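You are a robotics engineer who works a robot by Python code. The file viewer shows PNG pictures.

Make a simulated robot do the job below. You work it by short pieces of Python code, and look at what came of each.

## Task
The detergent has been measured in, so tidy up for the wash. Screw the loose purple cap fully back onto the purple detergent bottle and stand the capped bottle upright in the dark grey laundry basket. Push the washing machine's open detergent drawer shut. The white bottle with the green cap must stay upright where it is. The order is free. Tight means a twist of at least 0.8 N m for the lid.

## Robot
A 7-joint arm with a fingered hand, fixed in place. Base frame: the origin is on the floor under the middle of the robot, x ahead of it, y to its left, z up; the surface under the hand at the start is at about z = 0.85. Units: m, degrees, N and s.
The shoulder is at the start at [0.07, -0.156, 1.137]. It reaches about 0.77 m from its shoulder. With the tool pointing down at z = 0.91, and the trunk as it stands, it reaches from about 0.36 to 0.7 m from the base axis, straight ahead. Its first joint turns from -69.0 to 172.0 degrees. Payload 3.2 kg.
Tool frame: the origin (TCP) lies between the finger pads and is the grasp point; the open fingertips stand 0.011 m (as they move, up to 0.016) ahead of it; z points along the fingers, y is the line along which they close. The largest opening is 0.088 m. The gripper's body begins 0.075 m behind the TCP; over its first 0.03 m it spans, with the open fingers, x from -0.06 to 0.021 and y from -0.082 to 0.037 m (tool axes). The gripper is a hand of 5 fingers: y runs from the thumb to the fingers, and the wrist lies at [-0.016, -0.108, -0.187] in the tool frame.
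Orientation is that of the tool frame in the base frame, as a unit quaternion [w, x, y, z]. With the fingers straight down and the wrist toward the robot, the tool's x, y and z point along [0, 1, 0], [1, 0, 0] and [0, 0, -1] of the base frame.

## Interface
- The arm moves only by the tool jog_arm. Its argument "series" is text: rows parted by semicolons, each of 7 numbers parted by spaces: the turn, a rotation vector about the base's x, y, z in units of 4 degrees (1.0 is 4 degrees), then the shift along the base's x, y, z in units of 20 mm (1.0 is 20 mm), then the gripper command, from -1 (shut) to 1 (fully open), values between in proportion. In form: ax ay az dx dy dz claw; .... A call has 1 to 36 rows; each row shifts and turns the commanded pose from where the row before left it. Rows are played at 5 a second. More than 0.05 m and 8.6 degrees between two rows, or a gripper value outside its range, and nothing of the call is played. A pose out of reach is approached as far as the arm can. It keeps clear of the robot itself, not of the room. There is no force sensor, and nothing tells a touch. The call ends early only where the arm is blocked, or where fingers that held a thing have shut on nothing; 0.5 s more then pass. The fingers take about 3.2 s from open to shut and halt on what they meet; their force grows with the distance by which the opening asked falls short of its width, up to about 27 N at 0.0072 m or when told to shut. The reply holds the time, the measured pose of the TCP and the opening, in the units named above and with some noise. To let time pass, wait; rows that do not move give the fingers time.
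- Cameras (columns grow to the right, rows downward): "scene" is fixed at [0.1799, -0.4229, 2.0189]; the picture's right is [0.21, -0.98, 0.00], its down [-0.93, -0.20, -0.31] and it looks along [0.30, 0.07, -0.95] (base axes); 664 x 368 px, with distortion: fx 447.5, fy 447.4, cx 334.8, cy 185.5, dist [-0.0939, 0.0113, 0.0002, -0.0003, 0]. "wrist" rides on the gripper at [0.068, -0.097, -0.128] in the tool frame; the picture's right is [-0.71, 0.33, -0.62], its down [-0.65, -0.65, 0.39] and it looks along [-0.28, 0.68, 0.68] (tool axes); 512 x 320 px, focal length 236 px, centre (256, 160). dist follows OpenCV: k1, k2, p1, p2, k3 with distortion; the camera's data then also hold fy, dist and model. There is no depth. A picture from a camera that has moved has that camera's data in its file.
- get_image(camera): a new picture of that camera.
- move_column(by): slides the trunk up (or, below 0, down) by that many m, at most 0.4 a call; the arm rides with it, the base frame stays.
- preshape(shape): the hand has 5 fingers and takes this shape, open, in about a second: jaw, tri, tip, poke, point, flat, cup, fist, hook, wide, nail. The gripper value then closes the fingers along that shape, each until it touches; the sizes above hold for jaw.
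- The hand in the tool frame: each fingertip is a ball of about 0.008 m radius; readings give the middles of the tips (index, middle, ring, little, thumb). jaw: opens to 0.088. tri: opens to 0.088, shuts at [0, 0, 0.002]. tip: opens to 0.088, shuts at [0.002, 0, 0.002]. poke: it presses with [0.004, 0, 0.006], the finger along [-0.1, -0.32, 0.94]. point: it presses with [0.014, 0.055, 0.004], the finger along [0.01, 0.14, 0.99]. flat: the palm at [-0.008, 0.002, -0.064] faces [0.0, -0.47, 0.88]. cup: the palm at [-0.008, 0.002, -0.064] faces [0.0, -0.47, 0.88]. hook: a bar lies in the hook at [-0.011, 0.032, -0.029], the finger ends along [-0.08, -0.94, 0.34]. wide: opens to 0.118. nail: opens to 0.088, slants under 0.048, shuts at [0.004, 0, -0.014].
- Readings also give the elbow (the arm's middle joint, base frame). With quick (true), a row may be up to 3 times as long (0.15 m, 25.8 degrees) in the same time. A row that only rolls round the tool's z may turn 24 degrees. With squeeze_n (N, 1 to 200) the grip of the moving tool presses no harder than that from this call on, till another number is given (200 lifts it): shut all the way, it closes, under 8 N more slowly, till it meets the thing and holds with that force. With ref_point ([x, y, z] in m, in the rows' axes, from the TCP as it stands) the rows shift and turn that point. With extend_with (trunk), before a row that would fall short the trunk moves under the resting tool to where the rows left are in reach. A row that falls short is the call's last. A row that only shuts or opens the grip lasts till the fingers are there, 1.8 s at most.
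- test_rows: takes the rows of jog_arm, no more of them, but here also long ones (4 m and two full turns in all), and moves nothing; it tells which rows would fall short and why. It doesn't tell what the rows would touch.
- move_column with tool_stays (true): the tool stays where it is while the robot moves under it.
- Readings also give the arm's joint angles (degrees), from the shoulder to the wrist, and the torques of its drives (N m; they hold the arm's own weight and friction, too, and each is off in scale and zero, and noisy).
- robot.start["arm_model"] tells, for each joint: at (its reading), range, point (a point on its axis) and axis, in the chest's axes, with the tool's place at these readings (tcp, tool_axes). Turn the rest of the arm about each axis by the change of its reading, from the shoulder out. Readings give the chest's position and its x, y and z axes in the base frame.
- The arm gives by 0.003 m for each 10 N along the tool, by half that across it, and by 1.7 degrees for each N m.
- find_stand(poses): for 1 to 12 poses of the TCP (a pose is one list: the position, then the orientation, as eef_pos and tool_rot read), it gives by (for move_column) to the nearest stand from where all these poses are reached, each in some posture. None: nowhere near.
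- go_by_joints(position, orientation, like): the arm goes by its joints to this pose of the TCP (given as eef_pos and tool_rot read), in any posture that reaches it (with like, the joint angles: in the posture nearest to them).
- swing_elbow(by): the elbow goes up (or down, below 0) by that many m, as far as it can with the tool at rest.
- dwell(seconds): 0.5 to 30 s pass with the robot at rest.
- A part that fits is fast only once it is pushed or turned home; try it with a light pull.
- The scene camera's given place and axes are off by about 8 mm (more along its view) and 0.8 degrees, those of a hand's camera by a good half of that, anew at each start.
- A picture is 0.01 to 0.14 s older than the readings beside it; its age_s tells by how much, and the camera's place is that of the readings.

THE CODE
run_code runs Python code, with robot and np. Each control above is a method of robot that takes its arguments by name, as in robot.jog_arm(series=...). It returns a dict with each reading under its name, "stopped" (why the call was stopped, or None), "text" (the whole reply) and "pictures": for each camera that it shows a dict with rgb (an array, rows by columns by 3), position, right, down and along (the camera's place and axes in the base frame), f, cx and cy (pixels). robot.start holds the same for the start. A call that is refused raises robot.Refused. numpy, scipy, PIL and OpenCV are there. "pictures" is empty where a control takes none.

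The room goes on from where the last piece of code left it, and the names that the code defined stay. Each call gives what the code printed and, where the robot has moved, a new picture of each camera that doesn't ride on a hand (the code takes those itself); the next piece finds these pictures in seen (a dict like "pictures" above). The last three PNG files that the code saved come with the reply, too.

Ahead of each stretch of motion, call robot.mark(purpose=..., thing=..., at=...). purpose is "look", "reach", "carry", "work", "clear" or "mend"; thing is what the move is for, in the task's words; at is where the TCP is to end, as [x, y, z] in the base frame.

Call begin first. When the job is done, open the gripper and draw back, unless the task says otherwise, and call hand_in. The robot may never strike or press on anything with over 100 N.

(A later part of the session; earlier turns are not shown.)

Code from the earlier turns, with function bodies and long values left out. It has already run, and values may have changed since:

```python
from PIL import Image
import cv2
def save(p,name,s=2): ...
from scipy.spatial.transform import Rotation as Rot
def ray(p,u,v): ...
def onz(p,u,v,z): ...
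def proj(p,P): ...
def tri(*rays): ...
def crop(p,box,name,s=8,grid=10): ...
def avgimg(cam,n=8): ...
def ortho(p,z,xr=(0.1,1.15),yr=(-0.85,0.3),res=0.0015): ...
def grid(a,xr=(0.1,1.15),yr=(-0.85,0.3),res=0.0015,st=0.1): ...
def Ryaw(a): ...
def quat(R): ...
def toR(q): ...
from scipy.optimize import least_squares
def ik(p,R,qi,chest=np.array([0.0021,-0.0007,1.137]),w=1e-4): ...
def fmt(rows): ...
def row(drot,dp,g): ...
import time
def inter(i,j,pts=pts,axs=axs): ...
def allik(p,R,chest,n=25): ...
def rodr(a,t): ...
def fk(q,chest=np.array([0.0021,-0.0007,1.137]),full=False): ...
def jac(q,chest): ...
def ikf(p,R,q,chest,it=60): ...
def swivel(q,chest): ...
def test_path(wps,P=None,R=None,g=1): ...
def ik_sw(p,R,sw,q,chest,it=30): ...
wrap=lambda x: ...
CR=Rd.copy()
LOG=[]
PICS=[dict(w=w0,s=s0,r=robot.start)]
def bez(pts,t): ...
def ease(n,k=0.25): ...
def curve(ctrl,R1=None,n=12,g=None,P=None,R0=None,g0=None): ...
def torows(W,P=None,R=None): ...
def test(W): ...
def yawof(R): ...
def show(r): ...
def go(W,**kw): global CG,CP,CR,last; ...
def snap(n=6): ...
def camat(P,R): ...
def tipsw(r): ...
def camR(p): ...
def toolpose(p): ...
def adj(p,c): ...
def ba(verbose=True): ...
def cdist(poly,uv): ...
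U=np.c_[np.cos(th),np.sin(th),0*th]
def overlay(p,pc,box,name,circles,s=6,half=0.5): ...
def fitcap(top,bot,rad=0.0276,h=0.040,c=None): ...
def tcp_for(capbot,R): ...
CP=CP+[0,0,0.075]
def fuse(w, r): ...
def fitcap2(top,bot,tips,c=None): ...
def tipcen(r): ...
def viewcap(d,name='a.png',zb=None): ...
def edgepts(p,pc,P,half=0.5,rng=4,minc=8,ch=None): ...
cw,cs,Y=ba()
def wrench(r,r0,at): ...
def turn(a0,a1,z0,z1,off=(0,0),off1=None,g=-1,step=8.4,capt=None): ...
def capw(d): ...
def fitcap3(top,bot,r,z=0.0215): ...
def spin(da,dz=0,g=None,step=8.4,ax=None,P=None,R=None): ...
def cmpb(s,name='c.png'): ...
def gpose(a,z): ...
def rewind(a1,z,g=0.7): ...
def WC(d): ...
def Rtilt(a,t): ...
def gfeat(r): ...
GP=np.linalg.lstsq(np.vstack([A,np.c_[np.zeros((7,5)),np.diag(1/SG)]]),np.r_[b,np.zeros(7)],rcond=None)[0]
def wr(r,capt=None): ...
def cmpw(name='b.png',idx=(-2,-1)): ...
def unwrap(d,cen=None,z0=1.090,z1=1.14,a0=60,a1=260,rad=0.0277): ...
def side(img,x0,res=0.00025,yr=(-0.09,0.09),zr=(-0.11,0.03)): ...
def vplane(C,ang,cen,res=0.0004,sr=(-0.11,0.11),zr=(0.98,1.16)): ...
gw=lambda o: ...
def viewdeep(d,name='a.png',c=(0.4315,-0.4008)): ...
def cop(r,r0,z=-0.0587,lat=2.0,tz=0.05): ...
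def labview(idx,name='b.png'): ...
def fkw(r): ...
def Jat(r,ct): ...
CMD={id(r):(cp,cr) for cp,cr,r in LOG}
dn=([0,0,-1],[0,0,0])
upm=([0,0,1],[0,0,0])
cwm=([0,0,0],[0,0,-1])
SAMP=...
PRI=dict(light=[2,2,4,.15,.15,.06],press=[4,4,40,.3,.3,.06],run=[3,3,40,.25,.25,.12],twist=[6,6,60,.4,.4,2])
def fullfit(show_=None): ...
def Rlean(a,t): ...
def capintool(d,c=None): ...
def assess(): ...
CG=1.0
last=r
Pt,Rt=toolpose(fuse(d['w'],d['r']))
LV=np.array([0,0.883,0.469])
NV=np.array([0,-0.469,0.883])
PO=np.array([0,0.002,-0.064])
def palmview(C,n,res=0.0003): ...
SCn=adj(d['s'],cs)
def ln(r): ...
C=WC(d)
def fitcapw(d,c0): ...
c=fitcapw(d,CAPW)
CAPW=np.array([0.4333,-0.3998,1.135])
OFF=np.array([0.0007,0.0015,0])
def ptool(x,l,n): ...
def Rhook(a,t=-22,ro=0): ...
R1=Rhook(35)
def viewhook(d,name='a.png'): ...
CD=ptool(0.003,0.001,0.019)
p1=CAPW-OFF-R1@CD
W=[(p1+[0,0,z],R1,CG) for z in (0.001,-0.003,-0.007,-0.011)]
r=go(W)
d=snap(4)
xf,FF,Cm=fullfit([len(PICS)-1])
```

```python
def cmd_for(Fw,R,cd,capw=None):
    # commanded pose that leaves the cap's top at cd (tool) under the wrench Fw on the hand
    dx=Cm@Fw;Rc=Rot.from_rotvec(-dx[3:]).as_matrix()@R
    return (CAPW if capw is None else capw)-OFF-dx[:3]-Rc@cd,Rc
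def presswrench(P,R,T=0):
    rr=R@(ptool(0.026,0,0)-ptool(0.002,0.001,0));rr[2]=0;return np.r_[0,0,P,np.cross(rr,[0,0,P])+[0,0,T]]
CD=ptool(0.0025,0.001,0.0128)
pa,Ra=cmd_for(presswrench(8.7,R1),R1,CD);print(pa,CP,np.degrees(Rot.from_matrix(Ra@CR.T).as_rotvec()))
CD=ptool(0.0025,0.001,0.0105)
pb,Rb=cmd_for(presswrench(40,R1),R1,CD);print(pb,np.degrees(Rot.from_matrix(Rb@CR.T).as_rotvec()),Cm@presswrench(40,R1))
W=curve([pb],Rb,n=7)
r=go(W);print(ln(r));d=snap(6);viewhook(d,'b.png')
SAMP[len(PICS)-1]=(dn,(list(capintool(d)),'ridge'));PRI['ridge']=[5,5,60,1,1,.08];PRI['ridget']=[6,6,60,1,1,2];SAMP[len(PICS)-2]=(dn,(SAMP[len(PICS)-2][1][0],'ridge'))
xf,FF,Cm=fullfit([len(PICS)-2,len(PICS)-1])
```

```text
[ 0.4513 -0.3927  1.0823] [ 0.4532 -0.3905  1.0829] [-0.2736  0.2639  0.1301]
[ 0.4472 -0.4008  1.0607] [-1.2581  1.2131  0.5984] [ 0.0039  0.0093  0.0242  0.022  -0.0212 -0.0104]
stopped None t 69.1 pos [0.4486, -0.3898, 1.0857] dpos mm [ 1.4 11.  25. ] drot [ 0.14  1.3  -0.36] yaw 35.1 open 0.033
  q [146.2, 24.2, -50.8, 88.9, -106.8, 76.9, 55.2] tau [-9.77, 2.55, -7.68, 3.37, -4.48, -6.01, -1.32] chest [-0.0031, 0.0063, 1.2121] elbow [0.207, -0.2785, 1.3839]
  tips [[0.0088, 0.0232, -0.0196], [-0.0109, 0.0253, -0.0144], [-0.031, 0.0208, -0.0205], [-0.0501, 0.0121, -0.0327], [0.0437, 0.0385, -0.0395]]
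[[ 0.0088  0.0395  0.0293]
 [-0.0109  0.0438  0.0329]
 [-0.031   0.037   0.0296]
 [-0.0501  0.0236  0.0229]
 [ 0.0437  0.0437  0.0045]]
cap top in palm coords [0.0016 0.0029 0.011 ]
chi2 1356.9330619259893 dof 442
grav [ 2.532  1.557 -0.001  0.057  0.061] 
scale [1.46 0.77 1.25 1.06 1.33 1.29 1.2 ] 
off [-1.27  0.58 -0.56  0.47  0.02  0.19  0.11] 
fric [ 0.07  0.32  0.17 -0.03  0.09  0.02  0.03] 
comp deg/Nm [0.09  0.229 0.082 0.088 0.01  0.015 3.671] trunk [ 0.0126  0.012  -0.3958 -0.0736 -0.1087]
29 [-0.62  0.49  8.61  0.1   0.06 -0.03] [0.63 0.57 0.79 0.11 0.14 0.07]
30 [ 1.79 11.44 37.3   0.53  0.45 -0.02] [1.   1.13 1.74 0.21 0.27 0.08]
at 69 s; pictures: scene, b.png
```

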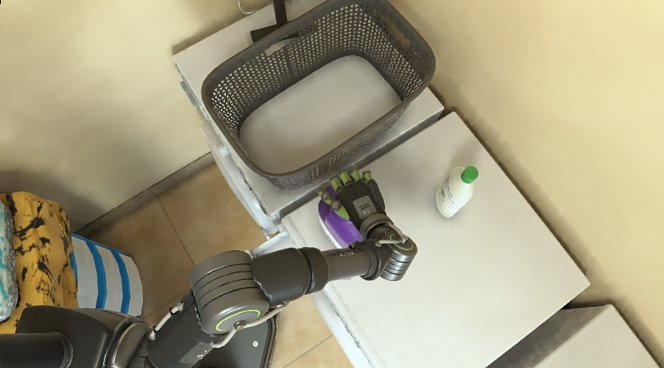

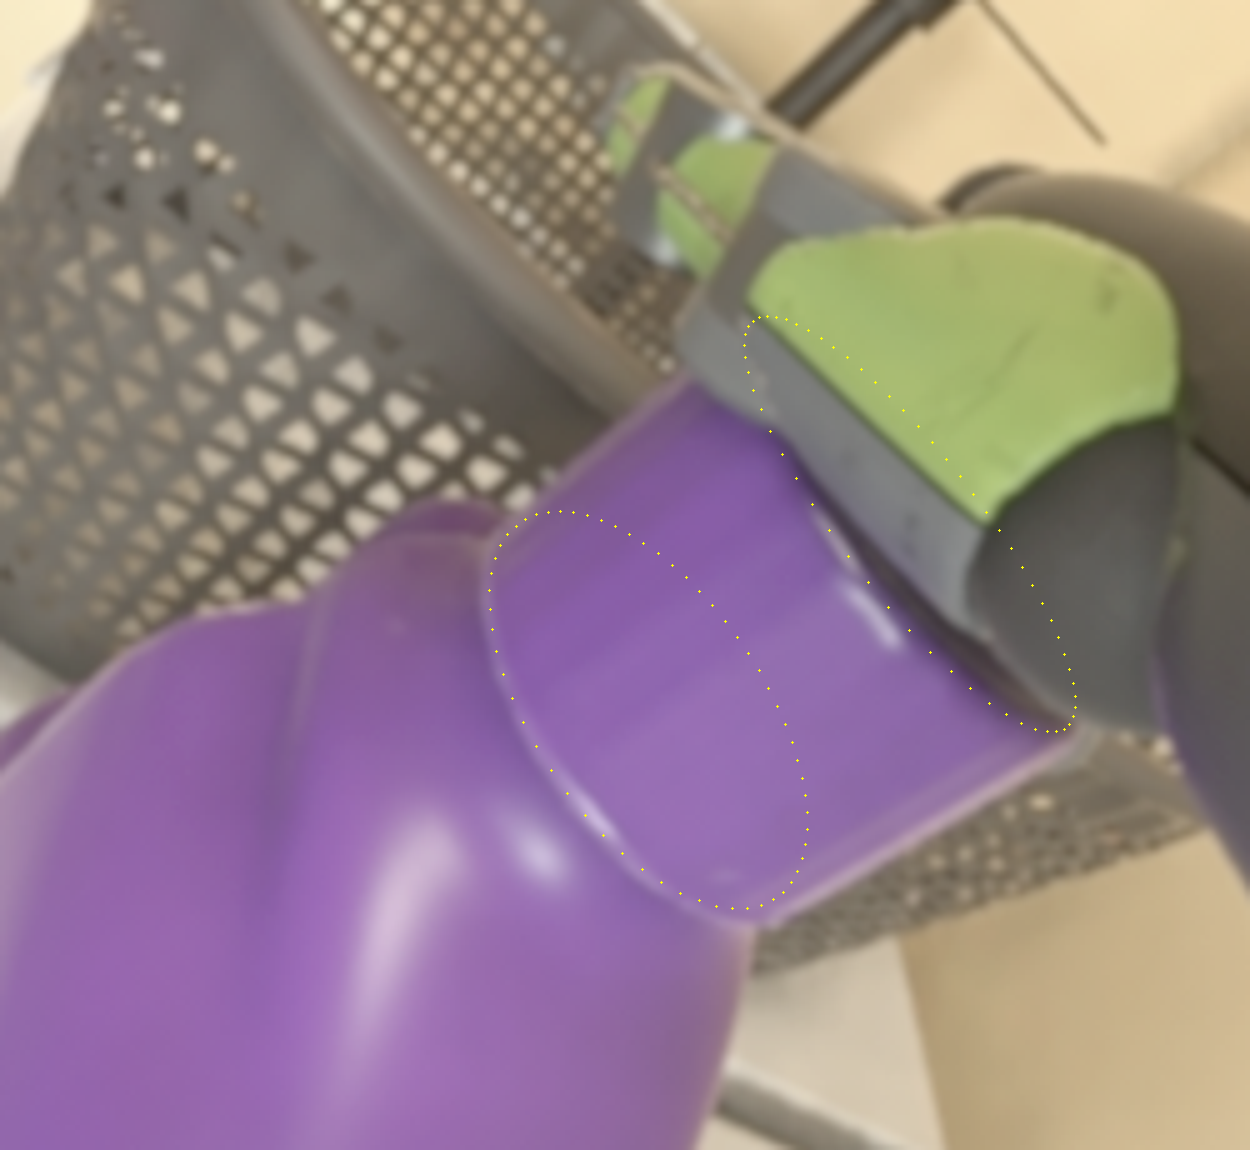

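```python
def fullfit(show_=None,verbose=True):
    for cp,cr,r in LOG:CMD[id(r)]=(cp,cr)
    S=[]
    for i,(mv,ld) in SAMP.items():
        r=PICS[i]['r'];Jt=Jat(r,[0,0,0]);cp,cr=CMD[id(r)];p,Rf,pts,_=fkw(r)
        A=np.array(r['chest axes']).T;rv0=Rot.from_matrix(A).as_rotvec();rv=rv0-np.radians([0.09,0,0])
        P,R=toolpose(fuse(PICS[i]['w'],r))
        e=np.r_[P-cp-np.cross(rv,P),(Rot.from_matrix(Rf@cr.T).as_rotvec()+Rot.from_matrix(R@cr.T).as_rotvec())/2-rv]
        if mv is None:sg=np.zeros(7)
        else:
            v=np.linalg.pinv(Jt)@np.r_[np.array(mv[0])*.2,mv[1]];sg=np.tanh(v/np.abs(v).max()*3)
        S.append(dict(i=i,G=gfeat(r)[:,:5],tau=np.array(r['joint torques']),Jt=Jt,e=e,sg=sg,ld=ld,J=None if ld is None else Jat(r,ld[0]),at=None if ld is None else p+Rf@np.array(ld[0]),p=p,R=Rf,pts=pts,rv=rv0))
    nl=[s for s in S if s['ld']];fs=np.array([.4,.4,.3,.3,.12,.12,.04]);c0=np.radians([.03,.03,.05,.05,.1,.1,.3])
    def comp(x,s):
        R=s['R'];C=np.zeros((6,6));C[:3,:3]=R@np.diag(np.array([.15,.15,.3])*1e-3*np.exp(x[[44,44,45]]))@R.T;C[3:,3:]=R@np.diag(np.radians(1.5)*np.exp(x[[46,46,47]]))@R.T
        return C+s['Jt']@np.diag(c0*np.exp(x[26:33]))@s['Jt'].T
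    def f(x,dbg=False):
        gp=x[:5];sc=1+x[5:12];of=x[12:19];fr=x[19:26];e0=x[33:39];kx,ky,h,t0x,t0y=x[39:44]
        out=[x[5:12]/.08,of/fs/2,(fr-fs*.5)/fs,x[26:33]/1.5,e0/[.002,.002,.002,.003,.003,.003],[(h-0.1)/0.2],(gp[2:5]-[0,0.06,0.09])/0.04,x[44:48]/1.0];k=48
        for s in S:
            tl=np.zeros(7);O=np.array([0,0,h]);M=np.cross(s['pts'][3]*gp[0]+s['pts'][5]*gp[1],[0,0,-9.81]);Ft=np.zeros(6)
            if s['ld']:
                F=x[k:k+6];k+=6;tl=-s['J'].T@F;out.append(F/PRI[s['ld'][1]]);M=M+np.cross(s['at']-O,F[:3])+F[3:];Ft=np.r_[F[:3],F[3:]+np.cross(s['at']-s['p'],F[:3])]
            rt=sc*(s['G']@gp+tl+fr*s['sg'])+of-s['tau'];out.append(rt/(fs*1.1+0.03*np.abs(s['tau'])))
            re=comp(x,s)@Ft+e0-s['e'];out.append(re/[.0008,.0008,.0008,.0018,.0018,.0018])
            if dbg:print(s['i'],rt.round(2),(re[:3]*1e3).round(1),np.degrees(re[3:]).round(2))
            if s['i']>0: out.append((np.array([kx*M[0]+t0x,ky*M[1]+t0y])-np.degrees(s['rv'][:2]))/0.018)
        return np.concatenate(out)
    x0=np.zeros(48+6*len(nl));x0[:5]=GP[:5];x0[19:26]=fs*.5;x0[39:44]=[.013,.013,.1,-.05,-.15]
    R=least_squares(f,x0);x=R.x;sd=np.sqrt(np.diag(np.linalg.inv(R.jac.T@R.jac)))
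    print('chi2',2*R.cost,'dof',len(R.fun)-len(x))
    if verbose:print('grav',x[:5].round(3),'\nscale',(1+x[5:12]).round(2),'\noff',x[12:19].round(2),'\nfric',x[19:26].round(2),'\njoint comp',np.degrees(c0*np.exp(x[26:33])).round(3),'cart',np.array([.15,.3,1.5,1.5])*np.exp(x[44:48]),'trunk',x[39:44])
    if verbose>1:f(x,True)
    k=48;FF={}
    for s in S:
        if s['ld']:
            FF[s['i']]=x[k:k+6]
            if show_ is None or s['i'] in show_:print(s['i'],x[k:k+6].round(2),sd[k:k+6].round(2))
            k+=6
    s=S[-1];Jk=np.array([np.r_[np.cross(a,s['p']-[0,0,x[41]]),a] for a in np.eye(3)[:2]]).T;Jk0=np.array([np.r_[np.cross(a,s['p']),a] for a in np.eye(3)[:2]]).T
    return x,FF,comp(x,s)+Jk0@np.diag(np.radians(x[39:41]))@Jk.T
PRI['press']=[4,4,40,.4,.4,.06]
xf,FF,Ct=fullfit(verbose=2);print((Ct[:3]*1e3).round(2),np.degrees(Ct[3:]).round(3))
```

```text
chi2 308.05527573363446 dof 442
grav [1.867 1.889 0.002 0.086 0.102] 
scale [1.22 0.72 1.06 0.88 1.07 1.1  0.99] 
off [ 0.22  0.54 -0.58  0.52 -0.11  0.08  0.04] 
fric [ 0.1   0.    0.12 -0.02  0.07  0.01  0.02] 
joint comp [0.022 0.012 0.057 0.082 0.179 0.118 0.929] cart [0.08   0.2816 2.2868 1.1276] trunk [ 0.0121  0.0117 -0.2802 -0.067  -0.1011]
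0 [-0.03 -0.4   0.21 -0.16  0.    0.12  0.01] [-0.1  1.3  0.4] [-0.07 -0.03 -0.01]
1 [-0.07 -0.39  0.25  0.19  0.12 -0.1  -0.03] [ 0.2 -0.5 -0.4] [-0.02 -0.04 -0.03]
2 [ 0.18  0.27  0.32 -0.34 -0.    0.07  0.01] [1.9 0.4 0. ] [-0.14  0.03 -0.11]
5 [-0.78  0.27  0.18  0.02  0.05  0.04  0.04] [ 0.8 -0.6 -1.3] [0.13 0.01 0.03]
8 [-0.83  0.35 -0.06  0.07 -0.11 -0.01 -0.01] [0.8 0.3 0.7] [0.07 0.   0.11]
9 [-0.12 -0.07 -0.31 -0.09 -0.28  0.11  0.03] [0.1 0.2 0. ] [ 0.05 -0.12  0.1 ]
10 [-0.04  0.04 -0.62  0.18 -0.27  0.22  0.03] [-0.6  0.4 -0.1] [ 0.03 -0.08  0.09]
19 [ 0.32 -0.58  0.02  0.31  0.05  0.02 -0.03] [-0.  -0.4  0.1] [-0.01 -0.09  0.15]
20 [-0.47 -0.3   0.47 -0.21  0.06 -0.02  0.01] [-1.4 -0.7 -1.5] [-0.15  0.14 -0.01]
21 [-0.15 -0.12  0.12 -0.24  0.05  0.04 -0.01] [-0.2 -0.8  0.4] [-0.1   0.14  0.04]
3 [ 0.26 -0.05 -0.23  0.25  0.02 -0.07 -0.02] [-0.3  0.4  0.1] [-0.04 -0.    0.01]
4 [-1.3   0.45 -0.27  0.23  0.12 -0.14  0.04] [-1.8  0.2 -1.4] [-0.01 -0.01 -0.12]
6 [-0.58  0.2   0.03 -0.13  0.07 -0.13 -0.03] [ 0.1  0.4 -0.7] [-0.01 -0.05 -0.01]
7 [ 0.12 -0.12  0.02  0.3   0.01 -0.06  0.02] [-0.  -0.2 -0.1] [-0.    0.01 -0.05]
11 [ 0.13  0.15  0.01  0.51 -0.02 -0.   -0.02] [-0.2  0.2 -1.1] [-0.01 -0.01  0.02]
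12 [ 0.9  -0.07  0.26 -0.09  0.02 -0.    0.01] [0.6 0.  0.8] [-0.01 -0.02 -0.03]
13 [-0.15 -0.06  0.01  0.11 -0.05 -0.07  0.03] [-0.1  0.5  0. ] [-0.    0.03 -0.09]
14 [ 0.45  0.15 -0.01 -0.38 -0.07  0.06  0.  ] [0.8 0.3 0.3] [-0.01  0.01 -0.02]
15 [-0.33  0.07  0.1  -0.37 -0.09 -0.   -0.01] [0.4 0.5 0.5] [-0.    0.05  0.19]
16 [-0.49 -0.42  0.24 -0.22 -0.07 -0.06  0.04] [-1.3  1.6  0.7] [-0.01  0.02 -0.06]
17 [ 0.38  0.17 -0.09 -0.07 -0.03  0.16 -0.06] [1.2 0.7 0.4] [-0.03  0.    0.11]
18 [-0.27  0.09  0.45 -0.11  0.06 -0.01 -0.03] [ 0.5 -0.5 -0.5] [-0.01 -0.01  0.05]
22 [ 0.1  -0.57  0.17 -0.34  0.02 -0.01 -0.01] [ 0.4 -0.3  1.3] [-0.02 -0.   -0.01]
23 [-0.08  0.42 -0.4   0.02 -0.03  0.1   0.01] [-0.4 -0.9 -0.5] [ 0.01  0.01 -0.01]
24 [-0.43 -0.07  0.16 -0.3   0.08 -0.08  0.01] [ 1.1 -0.4 -0.1] [-0.01 -0.    0.  ]
25 [ 0.17  0.31  0.24  0.35  0.11 -0.1  -0.  ] [-1.4  1.   0.7] [-0.03  0.   -0.02]
26 [ 0.65 -0.42 -0.5  -0.04  0.01 -0.01 -0.02] [-0.9 -0.6  0.2] [ 0.24  0.01 -0.14]
28 [ 0.17 -0.06 -0.08  0.2   0.04 -0.04 -0.04] [-0.3 -1.4  0.9] [ 0.14  0.05 -0.08]
29 [ 0.36  0.02 -0.23  0.33  0.12 -0.   -0.01] [ 0.2 -1.3  0.6] [ 0.01 -0.02 -0.1 ]
30 [ 0.39  0.75  0.35  0.34 -0.    0.22 -0.01] [-0.  -0.  -0.6] [ 0.02 -0.01  0.04]
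3 [1.06 0.8  1.05 0.01 0.05 0.01] [0.6  0.56 0.95 0.04 0.05 0.04]
4 [-2.46 -4.56  9.86 -0.03 -0.11  0.  ] [0.63 0.72 1.03 0.06 0.06 0.04]
6 [-2.63 -0.31 15.15 -0.3  -0.11  0.02] [0.65 0.7  1.05 0.07 0.07 0.04]
7 [-0.83  0.85  0.21  0.07  0.   -0.01] [0.58 0.56 0.87 0.05 0.05 0.04]
11 [-2.14 -0.77  7.48 -0.02  0.17  0.01] [0.62 0.54 0.88 0.05 0.05 0.04]
12 [ 0.36 -0.55  7.46  0.2   0.11  0.07] [0.7  0.63 0.85 0.05 0.05 0.05]
13 [-1.27  1.24 -0.65 -0.11 -0.04  0.  ] [0.61 0.68 0.99 0.05 0.04 0.04]
14 [ 0.28 -2.41  4.42  0.16  0.02  0.1 ] [0.69 0.61 0.83 0.05 0.05 0.05]
15 [-1.9   0.4  -1.54 -0.08 -0.1  -0.09] [0.61 0.67 0.98 0.05 0.04 0.04]
16 [ 0.71 -0.64 12.03  0.04  0.07  0.43] [0.68 0.54 0.9  0.06 0.05 0.07]
17 [-2.03  3.   21.29  0.23 -0.1   0.54] [0.85 0.63 1.05 0.06 0.07 0.07]
18 [ 1.09 -1.06  2.48  0.01 -0.06  0.23] [0.69 0.54 0.84 0.05 0.05 0.06]
22 [ 0.71  0.33  7.68  0.11 -0.1   0.02] [0.68 0.51 0.86 0.04 0.06 0.04]
23 [-1.02  5.32 20.16  0.27 -0.25  0.45] [0.84 0.68 1.07 0.06 0.07 0.07]
24 [ 0.07 -1.37 15.12  0.06 -0.18 -0.02] [0.69 0.54 0.98 0.05 0.07 0.04]
25 [-1.16  6.49 37.41  0.23 -0.68  0.32] [1.08 0.81 1.6  0.11 0.14 0.06]
29 [-0.08  0.28 10.13  0.18  0.08  0.09] [0.68 0.6  0.8  0.04 0.06 0.05]
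30 [ 3.23 12.08 43.59  0.77  0.31 -0.03] [1.09 1.09 1.73 0.13 0.18 0.07]
[[ 0.61  0.01  0.   -0.09 -0.5  -0.05]
 [ 0.01  0.66  0.04  0.67  0.19  0.28]
 [-0.02  0.06  0.55  0.08 -0.67 -0.1 ]] [[-0.005  0.035  0.004  2.798  0.205 -0.039]
 [-0.025  0.011 -0.038  0.205  2.627 -0.002]
 [-0.003  0.016 -0.006 -0.039 -0.002  1.699]]
at 69 s; pictures: none, as the robot has not moved
```

```python
def retarget(Ftar,i=None,arm=None):
    i=len(PICS)-1 if i is None else i;F=FF[i];P,R=toolpose(fuse(PICS[i]['w'],PICS[i]['r']));at=R@np.array(SAMP[i][1][0])
    dF=np.array(Ftar)-F[:3];dx=Ct@np.r_[dF,np.cross(at,dF)+(0 if arm is None else np.cross(arm,[0,0,dF[2]]))]
    return CP-dx[:3],Rot.from_rotvec(-dx[3:]).as_matrix()@CR
pb,Rb=retarget([0,0,48],arm=CR[:,0]*0.02);print(pb-CP,np.degrees(Rot.from_matrix(Rb@CR.T).as_rotvec()))
W=curve([pb],Rb,n=3);W+=[(pb,Rb,-1)]
r=go(W,squeeze_n=22);print(ln(r));d=snap(6);viewhook(d,'b.png')
SAMP[len(PICS)-1]=(dn,(list(capintool(d)),'ridget'))
xf,FF,Ct=fullfit([len(PICS)-2,len(PICS)-1],verbose=0)
```

```text
[ 0.0021  0.0073 -0.0018] [-1.3674  0.1979 -0.0274]
stopped stopped in row 3: the arm was blocked; the commanded pose is now the measured one t 70.1 pos [0.4516, -0.3918, 1.0898] dpos mm [ 2.2  1.6 30.9] drot [ 1.85  2.51 -0.48] yaw 34.6 open 0.0328
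  q [146.5, 22.4, -51.2, 89.0, -107.3, 77.3, 57.4] tau [5.75, -2.05, -3.08, -2.11, -0.23, -1.88, -0.32] chest [-0.0007, -0.0002, 1.2115] elbow [0.2087, -0.2734, 1.3864]
  tips [[0.0088, 0.0232, -0.0196], [-0.0109, 0.0253, -0.0144], [-0.031, 0.0208, -0.0205], [-0.0501, 0.0121, -0.0327], [0.0506, 0.0312, -0.0357]]
time_s: 70.1
eef_pos: [0.4516, -0.3918, 1.0898]
tool_rot: [0.061, 0.457, 0.875, 0.148]
opening: 0.0328
shape: hook
fingertips: [[0.0088, 0.0232, -0.0196], [-0.0109, 0.0253, -0.0144], [-0.031, 0.0208, -0.0205], [-0.0501, 0.0121, -0.0327], [0.0506, 0.0312, -0.0357]]
joint angles: [146.5, 22.4, -51.2, 89.0, -107.3, 77.3, 57.4]
joint torques: [5.75, -2.05, -3.08, -2.11, -0.23, -1.88, -0.32]
elbow: [0.2087, -0.2734, 1.3864]
joints allow a turn about the tool's z of: [100.0, -270.0]
trunk travel left (down, up): [-0.838, 0.002]
chest position: [-0.0007, -0.0002, 1.2115]
chest axes: [[1.0, -0.0003, 0.0003], [0.0003, 1.0, 0.0], [-0.0003, 0.0, 1.0]]
stopped in row 3: the arm was blocked; the commanded pose is now the measured one
[[ 0.0088  0.0395  0.0293]
 [-0.0109  0.0438  0.0329]
 [-0.031   0.037   0.0296]
 [-0.0501  0.0236  0.0229]
 [ 0.0506  0.0391  0.0113]]
cap top in palm coords [0.0043 0.0012 0.0158]
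chi2 1064.1164724696728 dof 457
30 [ 3.61 13.27 41.25  0.23  0.34 -0.  ] [1.12 1.19 1.68 0.16 0.19 0.07]
31 [-0.65 -0.17 23.11  0.44  1.08  0.88] [0.84 0.78 1.11 0.09 0.14 0.13]
at 70 s; pictures: scene, b.png
```

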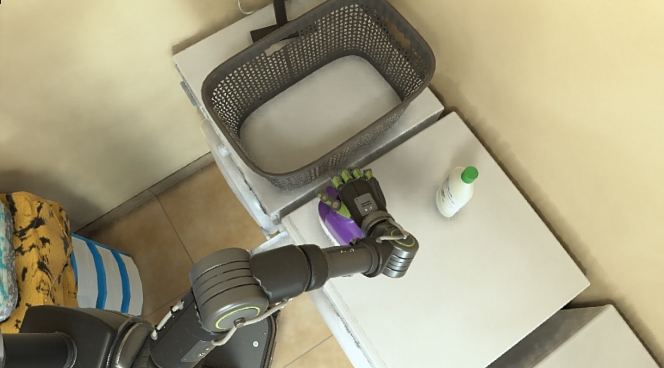

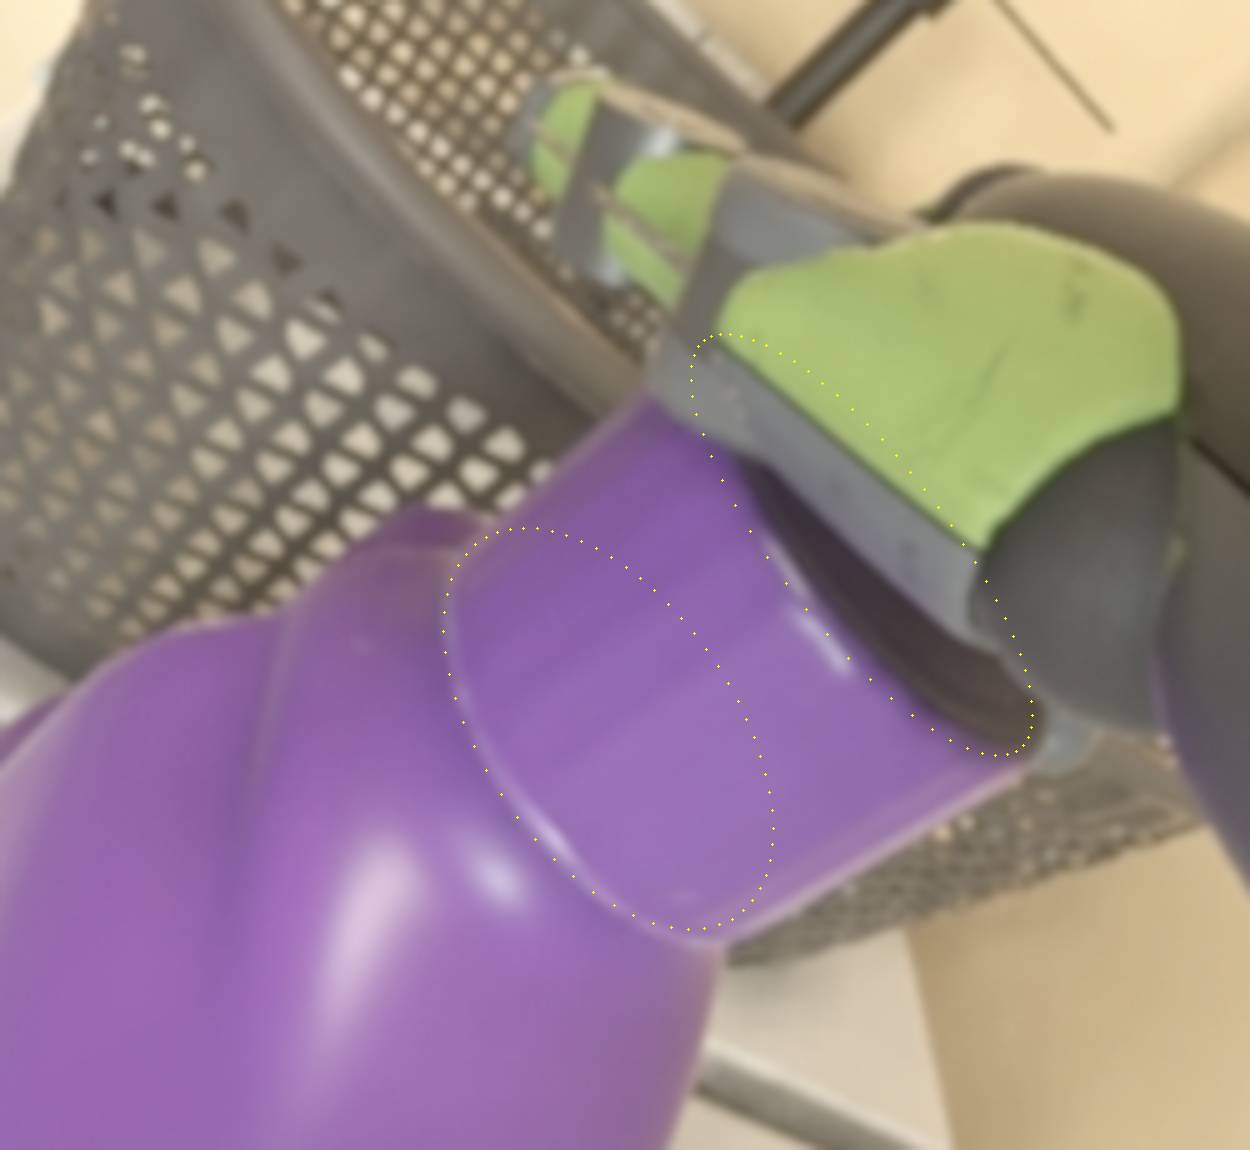

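```python
print(robot.test_rows(series='0 0 0 0 0 0 0.65')['text'])
def gettips(n=20):
    A=[]
    for k in range(n):
        o=(k+.5)/n*0.001-0.0005
        t=robot.test_rows(series=fmt([row([0,0,0],[o,o,o],CG)]));A.append(np.array(t['fingertips at the last pose, as now bent (base frame)'])-o)
    return np.mean(A,0)
CG=0.65
def kabsch(A,B):
    a=A.mean(0);b=B.mean(0);R=Rot.align_vectors(B-b,A-a)[0].as_matrix();return b-R@a,R,np.linalg.norm((A-a)@R.T+b-B,axis=1)
TW=gettips();print(TW)
for idx in ([0,1,2,3,4],[0,1,2,3]):
    p,R,e=kabsch(np.array(last['fingertips'])[idx],TW[idx]);print(p,np.degrees(Rot.from_matrix(R@toR(last['tool_rot']).T).as_rotvec()),e)
w=avgimg('wrist',4);P,R=toolpose(w);print(P,np.degrees(Rot.from_matrix(R@toR(last['tool_rot']).T).as_rotvec()))
a=np.hstack([q['rgb'][70:300,190:380] for q in (PICS[28]['w'],PICS[30]['w'],w)]);a=(255*(a/255)**0.7).astype(np.uint8);Image.fromarray(a).resize((570*3,230*3),Image.BICUBIC).save('a.png')
```

```text
every row is in reach
fingertips at the last pose, as now bent (base frame): [[0.46, -0.378, 1.109], [0.475, -0.393, 1.104], [0.482, -0.412, 1.107], [0.483, -0.435, 1.116], [0.437, -0.342, 1.125]]
[[ 0.4603 -0.3783  1.1085]
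 [ 0.4746 -0.3926  1.1042]
 [ 0.4818 -0.412   1.1074]
 [ 0.4828 -0.4349  1.1157]
 [ 0.4372 -0.3423  1.1246]]
[ 0.4538 -0.394   1.081 ] [-0.042  -3.4246  0.4949] [0.001  0.0009 0.0005 0.0007 0.0011]
[ 0.4529 -0.3939  1.082 ] [ 0.8721 -1.6559  0.8575] [0.0001 0.0005 0.0004 0.0002]
[ 0.451  -0.39    1.0892] [-0.2774 -0.4142 -0.0331]
at 70 s; pictures: scene, a.png
```

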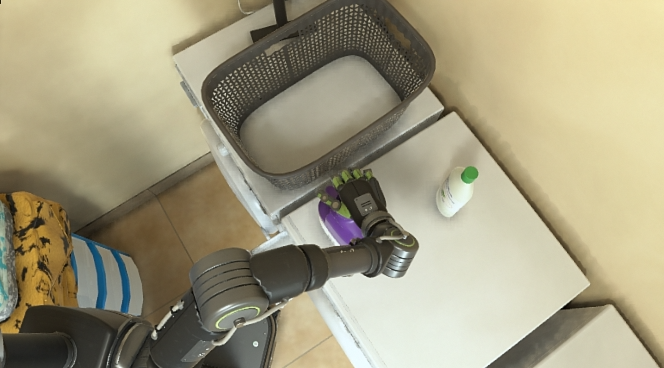

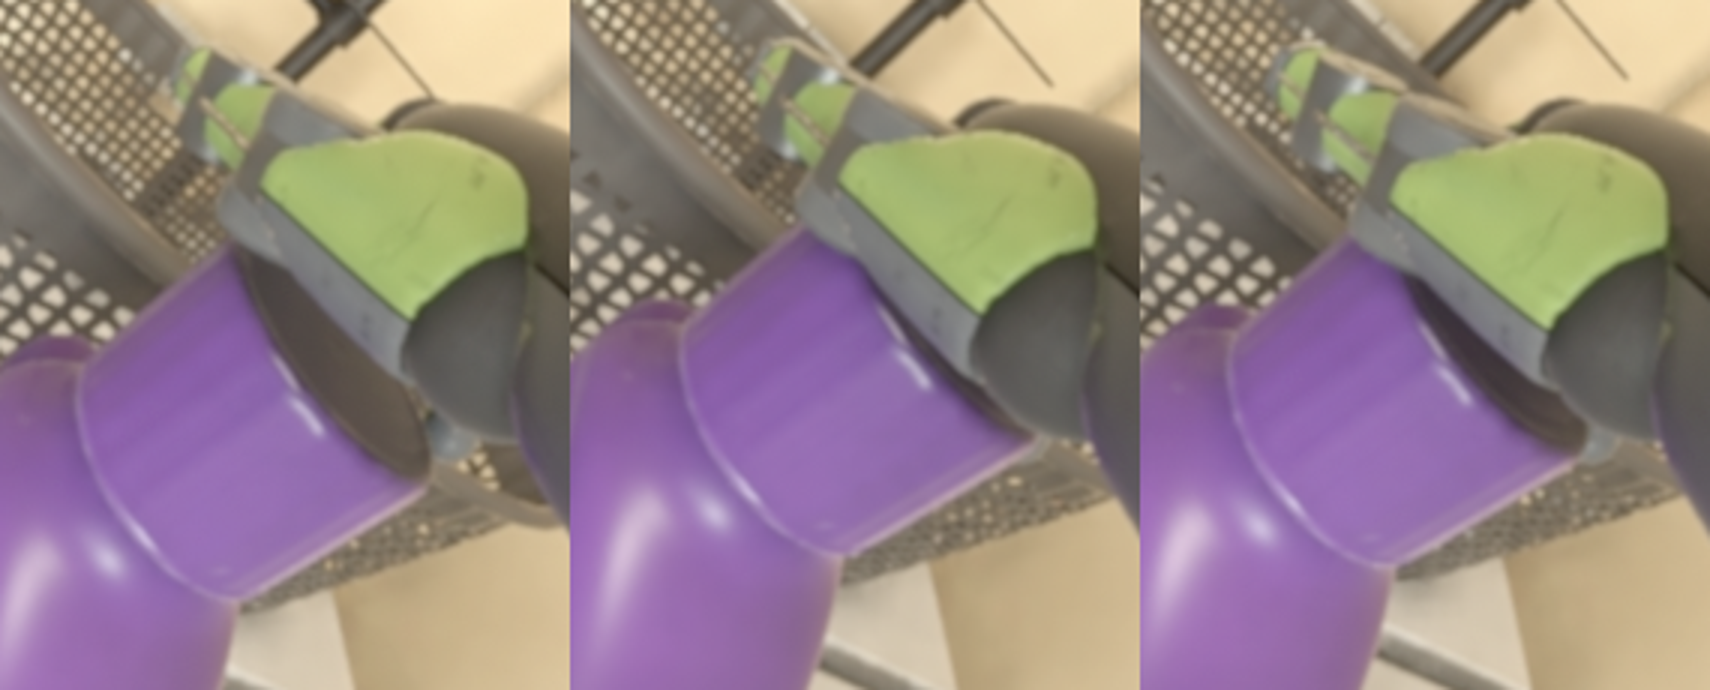

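```python
def getcmdpos(n=10):
    def tp(rot):
        A=[]
        for k in range(n):
            o=(k+.5)/n*0.001-0.0005
            t=robot.test_rows(series=fmt([row(rot,[o,o,o],CG)]));A.append(np.array(t['fingertips at the last pose, as now bent (base frame)'])-o)
        return np.mean(A,0)
    T0=tp([0,0,0]);A=[];b=[]
    for rot in ([0,0,90],[90,0,0]):
        M=Rot.from_rotvec(np.radians(rot)).as_matrix();T=tp(rot)
        for u,v in zip(T0,T):A.append(np.eye(3)-M);b.append(v-M@u)
    return np.linalg.lstsq(np.vstack(A),np.concatenate(b),rcond=None)[0]
CP=getcmdpos();CR=toR(last['tool_rot']);print(CP)
LOG[-1]=(CP.copy(),CR.copy(),last);PICS[-1]['w']=w
del SAMP[31];xf,FF,Ct=fullfit([30],verbose=0)
fs=np.array([.4,.4,.3,.3,.12,.12,.04]);c0=np.radians([.03,.03,.05,.05,.1,.1,.3])
def lin(i,mv,ct):
    # linear system A F = b (whitened) for one sample; last 3 columns: unknown offset of the commanded orientation
    x=xf;r=PICS[i]['r'];Jt=Jat(r,[0,0,0]);cp,cr=CMD[id(r)];p,Rf,pts,_=fkw(r)
    rv0=Rot.from_matrix(np.array(r['chest axes']).T).as_rotvec();rv=rv0-np.radians([0.09,0,0]);P,R=toolpose(fuse(PICS[i]['w'],r))
    e=np.r_[P-cp-np.cross(rv,P),(Rot.from_matrix(Rf@cr.T).as_rotvec()+Rot.from_matrix(R@cr.T).as_rotvec())/2-rv]
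    v=np.linalg.pinv(Jt)@np.r_[np.array(mv[0])*.2,mv[1]];sg=np.tanh(v/np.abs(v).max()*3)
    gp=x[:5];sc=1+x[5:12];of=x[12:19];fr=x[19:26];e0=x[33:39];kx,ky,h,t0x,t0y=x[39:44];tau=np.array(r['joint torques'])
    C=np.zeros((6,6));C[:3,:3]=Rf@np.diag(np.array([.15,.15,.3])*1e-3*np.exp(x[[44,44,45]]))@Rf.T;C[3:,3:]=Rf@np.diag(np.radians(1.5)*np.exp(x[[46,46,47]]))@Rf.T;C+=Jt@np.diag(c0*np.exp(x[26:33]))@Jt.T
    sk=lambda a:np.array([[0,-a[2],a[1]],[a[2],0,-a[0]],[-a[1],a[0],0]]);at=p+Rf@np.array(ct)
    T=np.eye(6);T[3:,:3]=sk(at-p);s1_=fs*1.1+0.03*np.abs(tau);s2_=np.array([.0008]*3+[.0018]*3)
    A1=np.c_[-(sc[:,None]*Jat(r,ct).T),np.zeros((7,3))]/s1_[:,None];b1=(tau-of-sc*(gfeat(r)[:,:5]@gp+fr*sg))/s1_
    A2=np.c_[C@T,np.r_[np.zeros((3,3)),np.eye(3)]]/s2_[:,None];b2=(e-e0)/s2_
    Mg=np.cross(pts[3]*gp[0]+pts[5]*gp[1],[0,0,-9.81]);K=np.array([kx,ky])
    A3=np.c_[K[:,None]*np.c_[sk(at-[0,0,h]),np.eye(3)][:2],np.zeros((2,3))]/0.018;b3=(np.degrees(rv0[:2])-K*Mg[:2]-[t0x,t0y])/0.018
    Jk=np.array([np.r_[np.cross(a,p-[0,0,h]),a] for a in np.eye(3)[:2]]).T;Jk0=np.array([np.r_[np.cross(a,p),a] for a in np.eye(3)[:2]]).T
    return np.vstack([A1,A2,A3]),np.r_[b1,b2,b3],C+Jk0@np.diag(np.radians(K))@Jk.T
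S2={}
PRI['free']=[.01]*6
def est():
    global Ct
    for cp,cr,r in LOG:CMD[id(r)]=(cp,cr)
    n=len(S2);AA=[];bb=[]
    for k,(i,(mv,(ct,pr))) in enumerate(S2.items()):
        A,b,Ct=lin(i,mv,ct);M=np.zeros((len(b)+6,6*n+3));M[:len(b),6*k:6*k+6]=A[:,:6];M[:len(b),-3:]=A[:,6:];M[len(b):,6*k:6*k+6]=np.diag(1/np.array(PRI[pr]));AA.append(M);bb.append(np.r_[b,np.zeros(6)])
    A=np.vstack(AA);b=np.concatenate(bb);x=np.linalg.lstsq(A,b,rcond=None)[0];sd=np.sqrt(np.diag(np.linalg.inv(A.T@A)))
    print('chi2 %.0f/%d'%(((A@x-b)**2).sum(),len(b)-len(x)),'rot offset',np.degrees(x[-3:]).round(2),np.degrees(sd[-3:]).round(2))
    for k,i in enumerate(S2):FF[i]=x[6*k:6*k+6];print(i,FF[i].round(2),sd[6*k:6*k+6].round(2))
S2[31]=(upm,(list(capintool(PICS[31])),'ridge'));est()
def retarget(Ftar,arm=None,dT=0):
    i=len(PICS)-1;F=FF[i];P,R=toolpose(fuse(PICS[i]['w'],PICS[i]['r']));at=R@np.array(S2[i][1][0])
    dF=np.array(Ftar)-F[:3];dx=Ct@np.r_[dF,np.cross(at,dF)+(0 if arm is None else np.cross(arm,[0,0,dF[2]]))+[0,0,dT]]
    return CP-dx[:3],Rot.from_rotvec(-dx[3:]).as_matrix()@CR
pb,Rb=retarget([0,0,39],arm=CR[:,0]*0.02);print(pb-CP,np.degrees(Rot.from_matrix(Rb@CR.T).as_rotvec()))
```

```text
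[ 0.4528 -0.3943  1.0821]
chi2 308.05527573363446 dof 442
30 [ 3.23 12.08 43.59  0.77  0.31 -0.03] [1.09 1.09 1.73 0.13 0.18 0.07]
chi2 22/12 rot offset [-0.54 -0.43  0.  ] [0.4  0.46 0.16]
31 [-0.94  4.44 11.63  0.35  0.09  0.12] [0.73 0.69 0.91 0.14 0.17 0.07]
[-0.0002  0.0013 -0.0143] [-1.2648 -1.2103  0.1083]
at 70 s; pictures: scene
```

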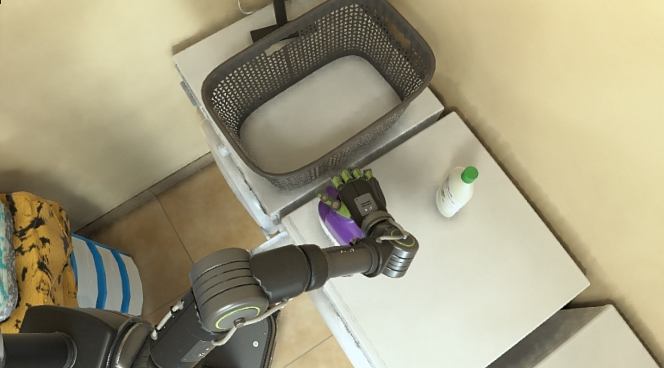

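```python
pb[1]+=0.0005
W=curve([pb],Rb,n=5);W+=[(pb,Rb,-1)]
r=go(W,squeeze_n=20);print(ln(r));d=snap(6);viewhook(d,'b.png')
S2[len(PICS)-1]=(dn,(list(capintool(d)),'ridget'));est()
```

```text
stopped None t 73.2 pos [0.4496, -0.3895, 1.0857] dpos mm [-3.   3.  17.9] drot [ 0.76 -0.39  0.86] yaw 36.0 open 0.0156
  q [146.1, 23.3, -50.5, 89.3, -106.6, 77.0, 54.7] tau [-4.29, 0.23, -1.91, 1.8, -2.61, -3.65, -0.79] chest [-0.0032, 0.0001, 1.2123] elbow [0.2078, -0.2742, 1.3845]
  tips [[0.0095, 0.02, -0.0224], [-0.0105, 0.0175, -0.0213], [-0.0299, 0.0024, -0.0435], [-0.0493, -0.001, -0.0521], [0.0449, 0.0368, -0.0391]]
[[ 0.0095  0.0354  0.0283]
 [-0.0105  0.0337  0.0304]
 [-0.0299  0.01    0.0179]
 [-0.0493  0.0029  0.0119]
 [ 0.0449  0.0424  0.0057]]
cap top in palm coords [0.0019 0.0013 0.0105]
chi2 34/27 rot offset [-0.73 -0.61  0.12] [0.31 0.35 0.15]
31 [-0.86  4.27 11.59  0.4   0.13  0.1 ] [0.7  0.67 0.83 0.11 0.13 0.07]
32 [-2.44  0.42 32.09  0.79  0.09  0.52] [0.72 0.67 0.81 0.11 0.14 0.1 ]
at 73 s; pictures: scene, b.png
```

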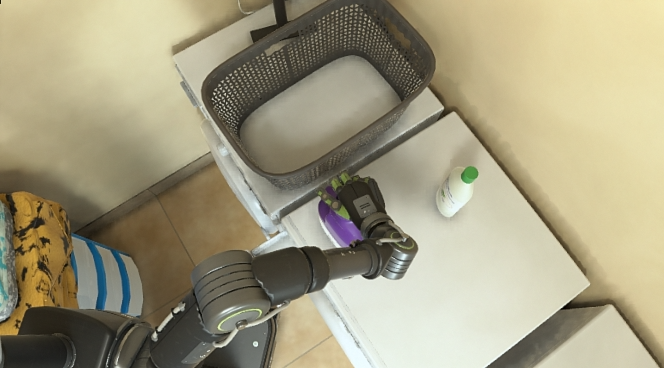

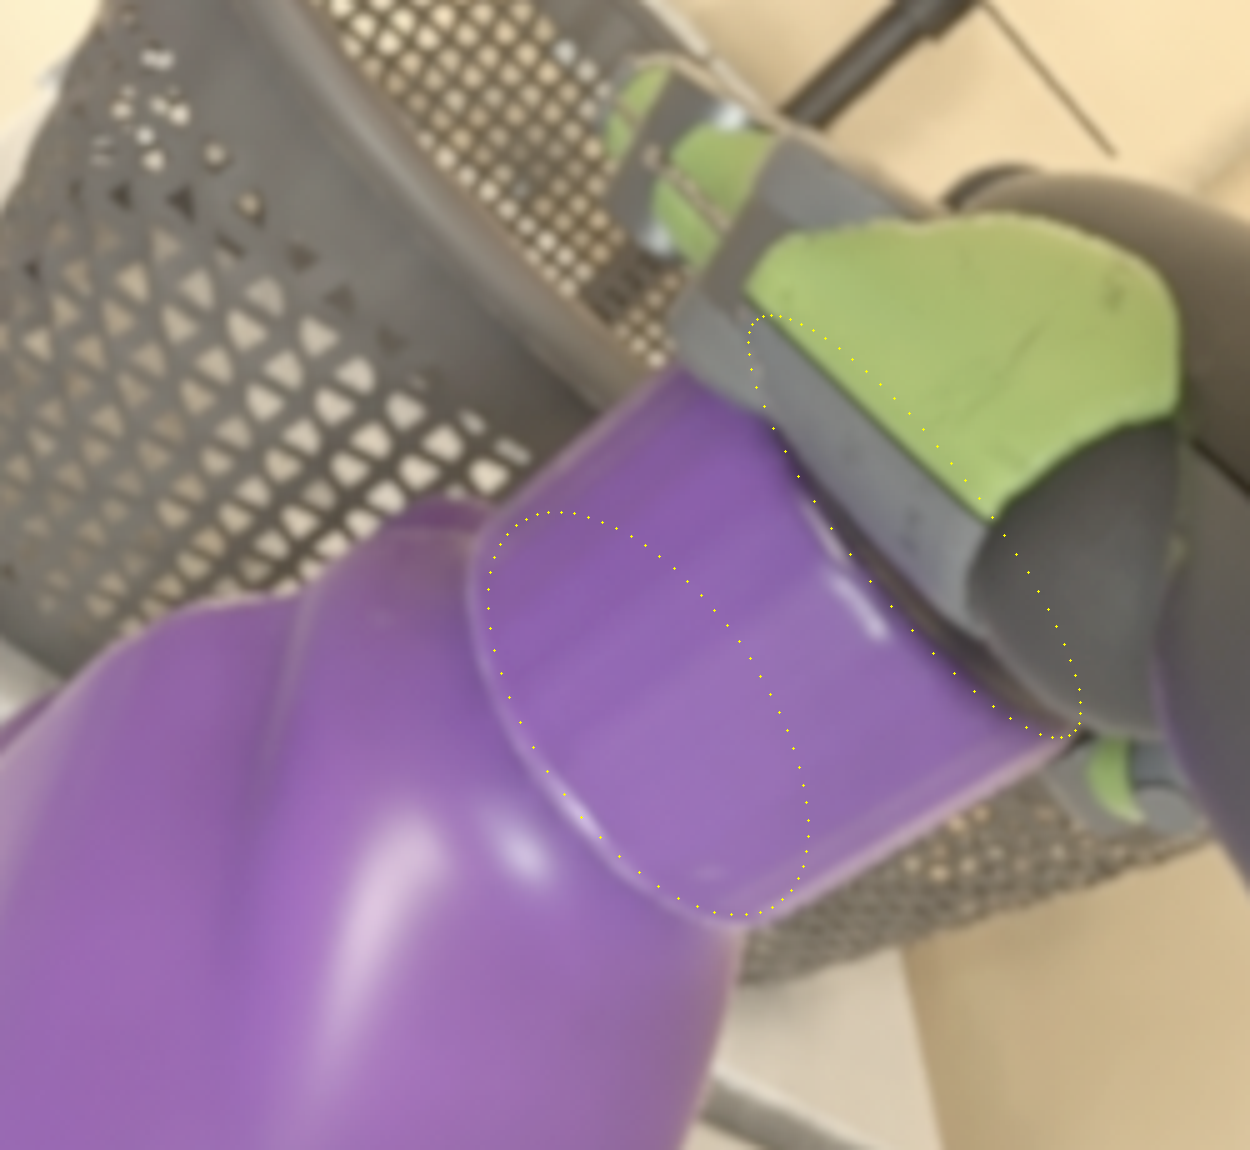

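```python
CAPW=CAPW+CR[:,0]*0.0018*[1,1,0]
pb,Rb=retarget([0,0,38.5],arm=CR[:,0]*0.02)
Pm,Rm=toolpose(fuse(PICS[-1]['w'],last))
AXC=np.r_[(CAPW-OFF)[:2]+[0.0008,-0.0018],0]
print(pb-CP,(pb+Rb@capintool(PICS[-1]))[:2],AXC)
W=curve([pb],Rb,n=2);W+=spin(-9,0,step=2.25,P=pb,R=Rb)
robot.mark(purpose='work',thing='purple cap',at=[float(v) for v in W[-1][0]])
r=go(W,squeeze_n=24);print(ln(r));d=snap(8);viewhook(d,'b.png');cmpb(d['s'])
S2[len(PICS)-1]=(cwm,(list(capintool(d)),'ridget'));est()
```

```text
[-0.0013 -0.0001 -0.0033] [ 0.4332 -0.4002] [ 0.4324 -0.4016  0.    ]
stopped None t 74.9 pos [0.4492, -0.3931, 1.0852] dpos mm [-3.3  2.6 20.7] drot [ 1.35 -0.52  1.35] yaw 27.4 open 0.0129
  q [148.9, 20.6, -51.9, 96.4, -101.3, 71.1, 54.9] tau [-5.34, 0.55, -1.27, 2.34, -2.76, -4.72, -0.86] chest [-0.0049, 0.0017, 1.2119] elbow [0.2013, -0.2651, 1.3976]
  tips [[0.0088, 0.019, -0.0229], [-0.0105, 0.0175, -0.0213], [-0.0302, 0.0026, -0.0512], [-0.0493, -0.0009, -0.0556], [0.0456, 0.0365, -0.0398]]
[[ 0.0088  0.0343  0.0283]
 [-0.0105  0.0337  0.0304]
 [-0.0302  0.0065  0.011 ]
 [-0.0493  0.0014  0.0088]
 [ 0.0456  0.0418  0.0052]]
cap top in palm coords [0.0034 0.0045 0.0097]
chi2 45/42 rot offset [-0.97 -0.42  0.19] [0.26 0.31 0.14]
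31 [-1.01  4.17 11.26  0.48  0.06  0.09] [0.69 0.66 0.8  0.09 0.11 0.07]
32 [-2.53  0.34 31.84  0.87  0.01  0.49] [0.72 0.66 0.8  0.09 0.12 0.09]
33 [-5.49 -0.06 36.31  0.97  0.16  0.8 ] [0.73 0.65 0.82 0.09 0.12 0.09]
at 75 s; pictures: scene, b.png, c.png
```

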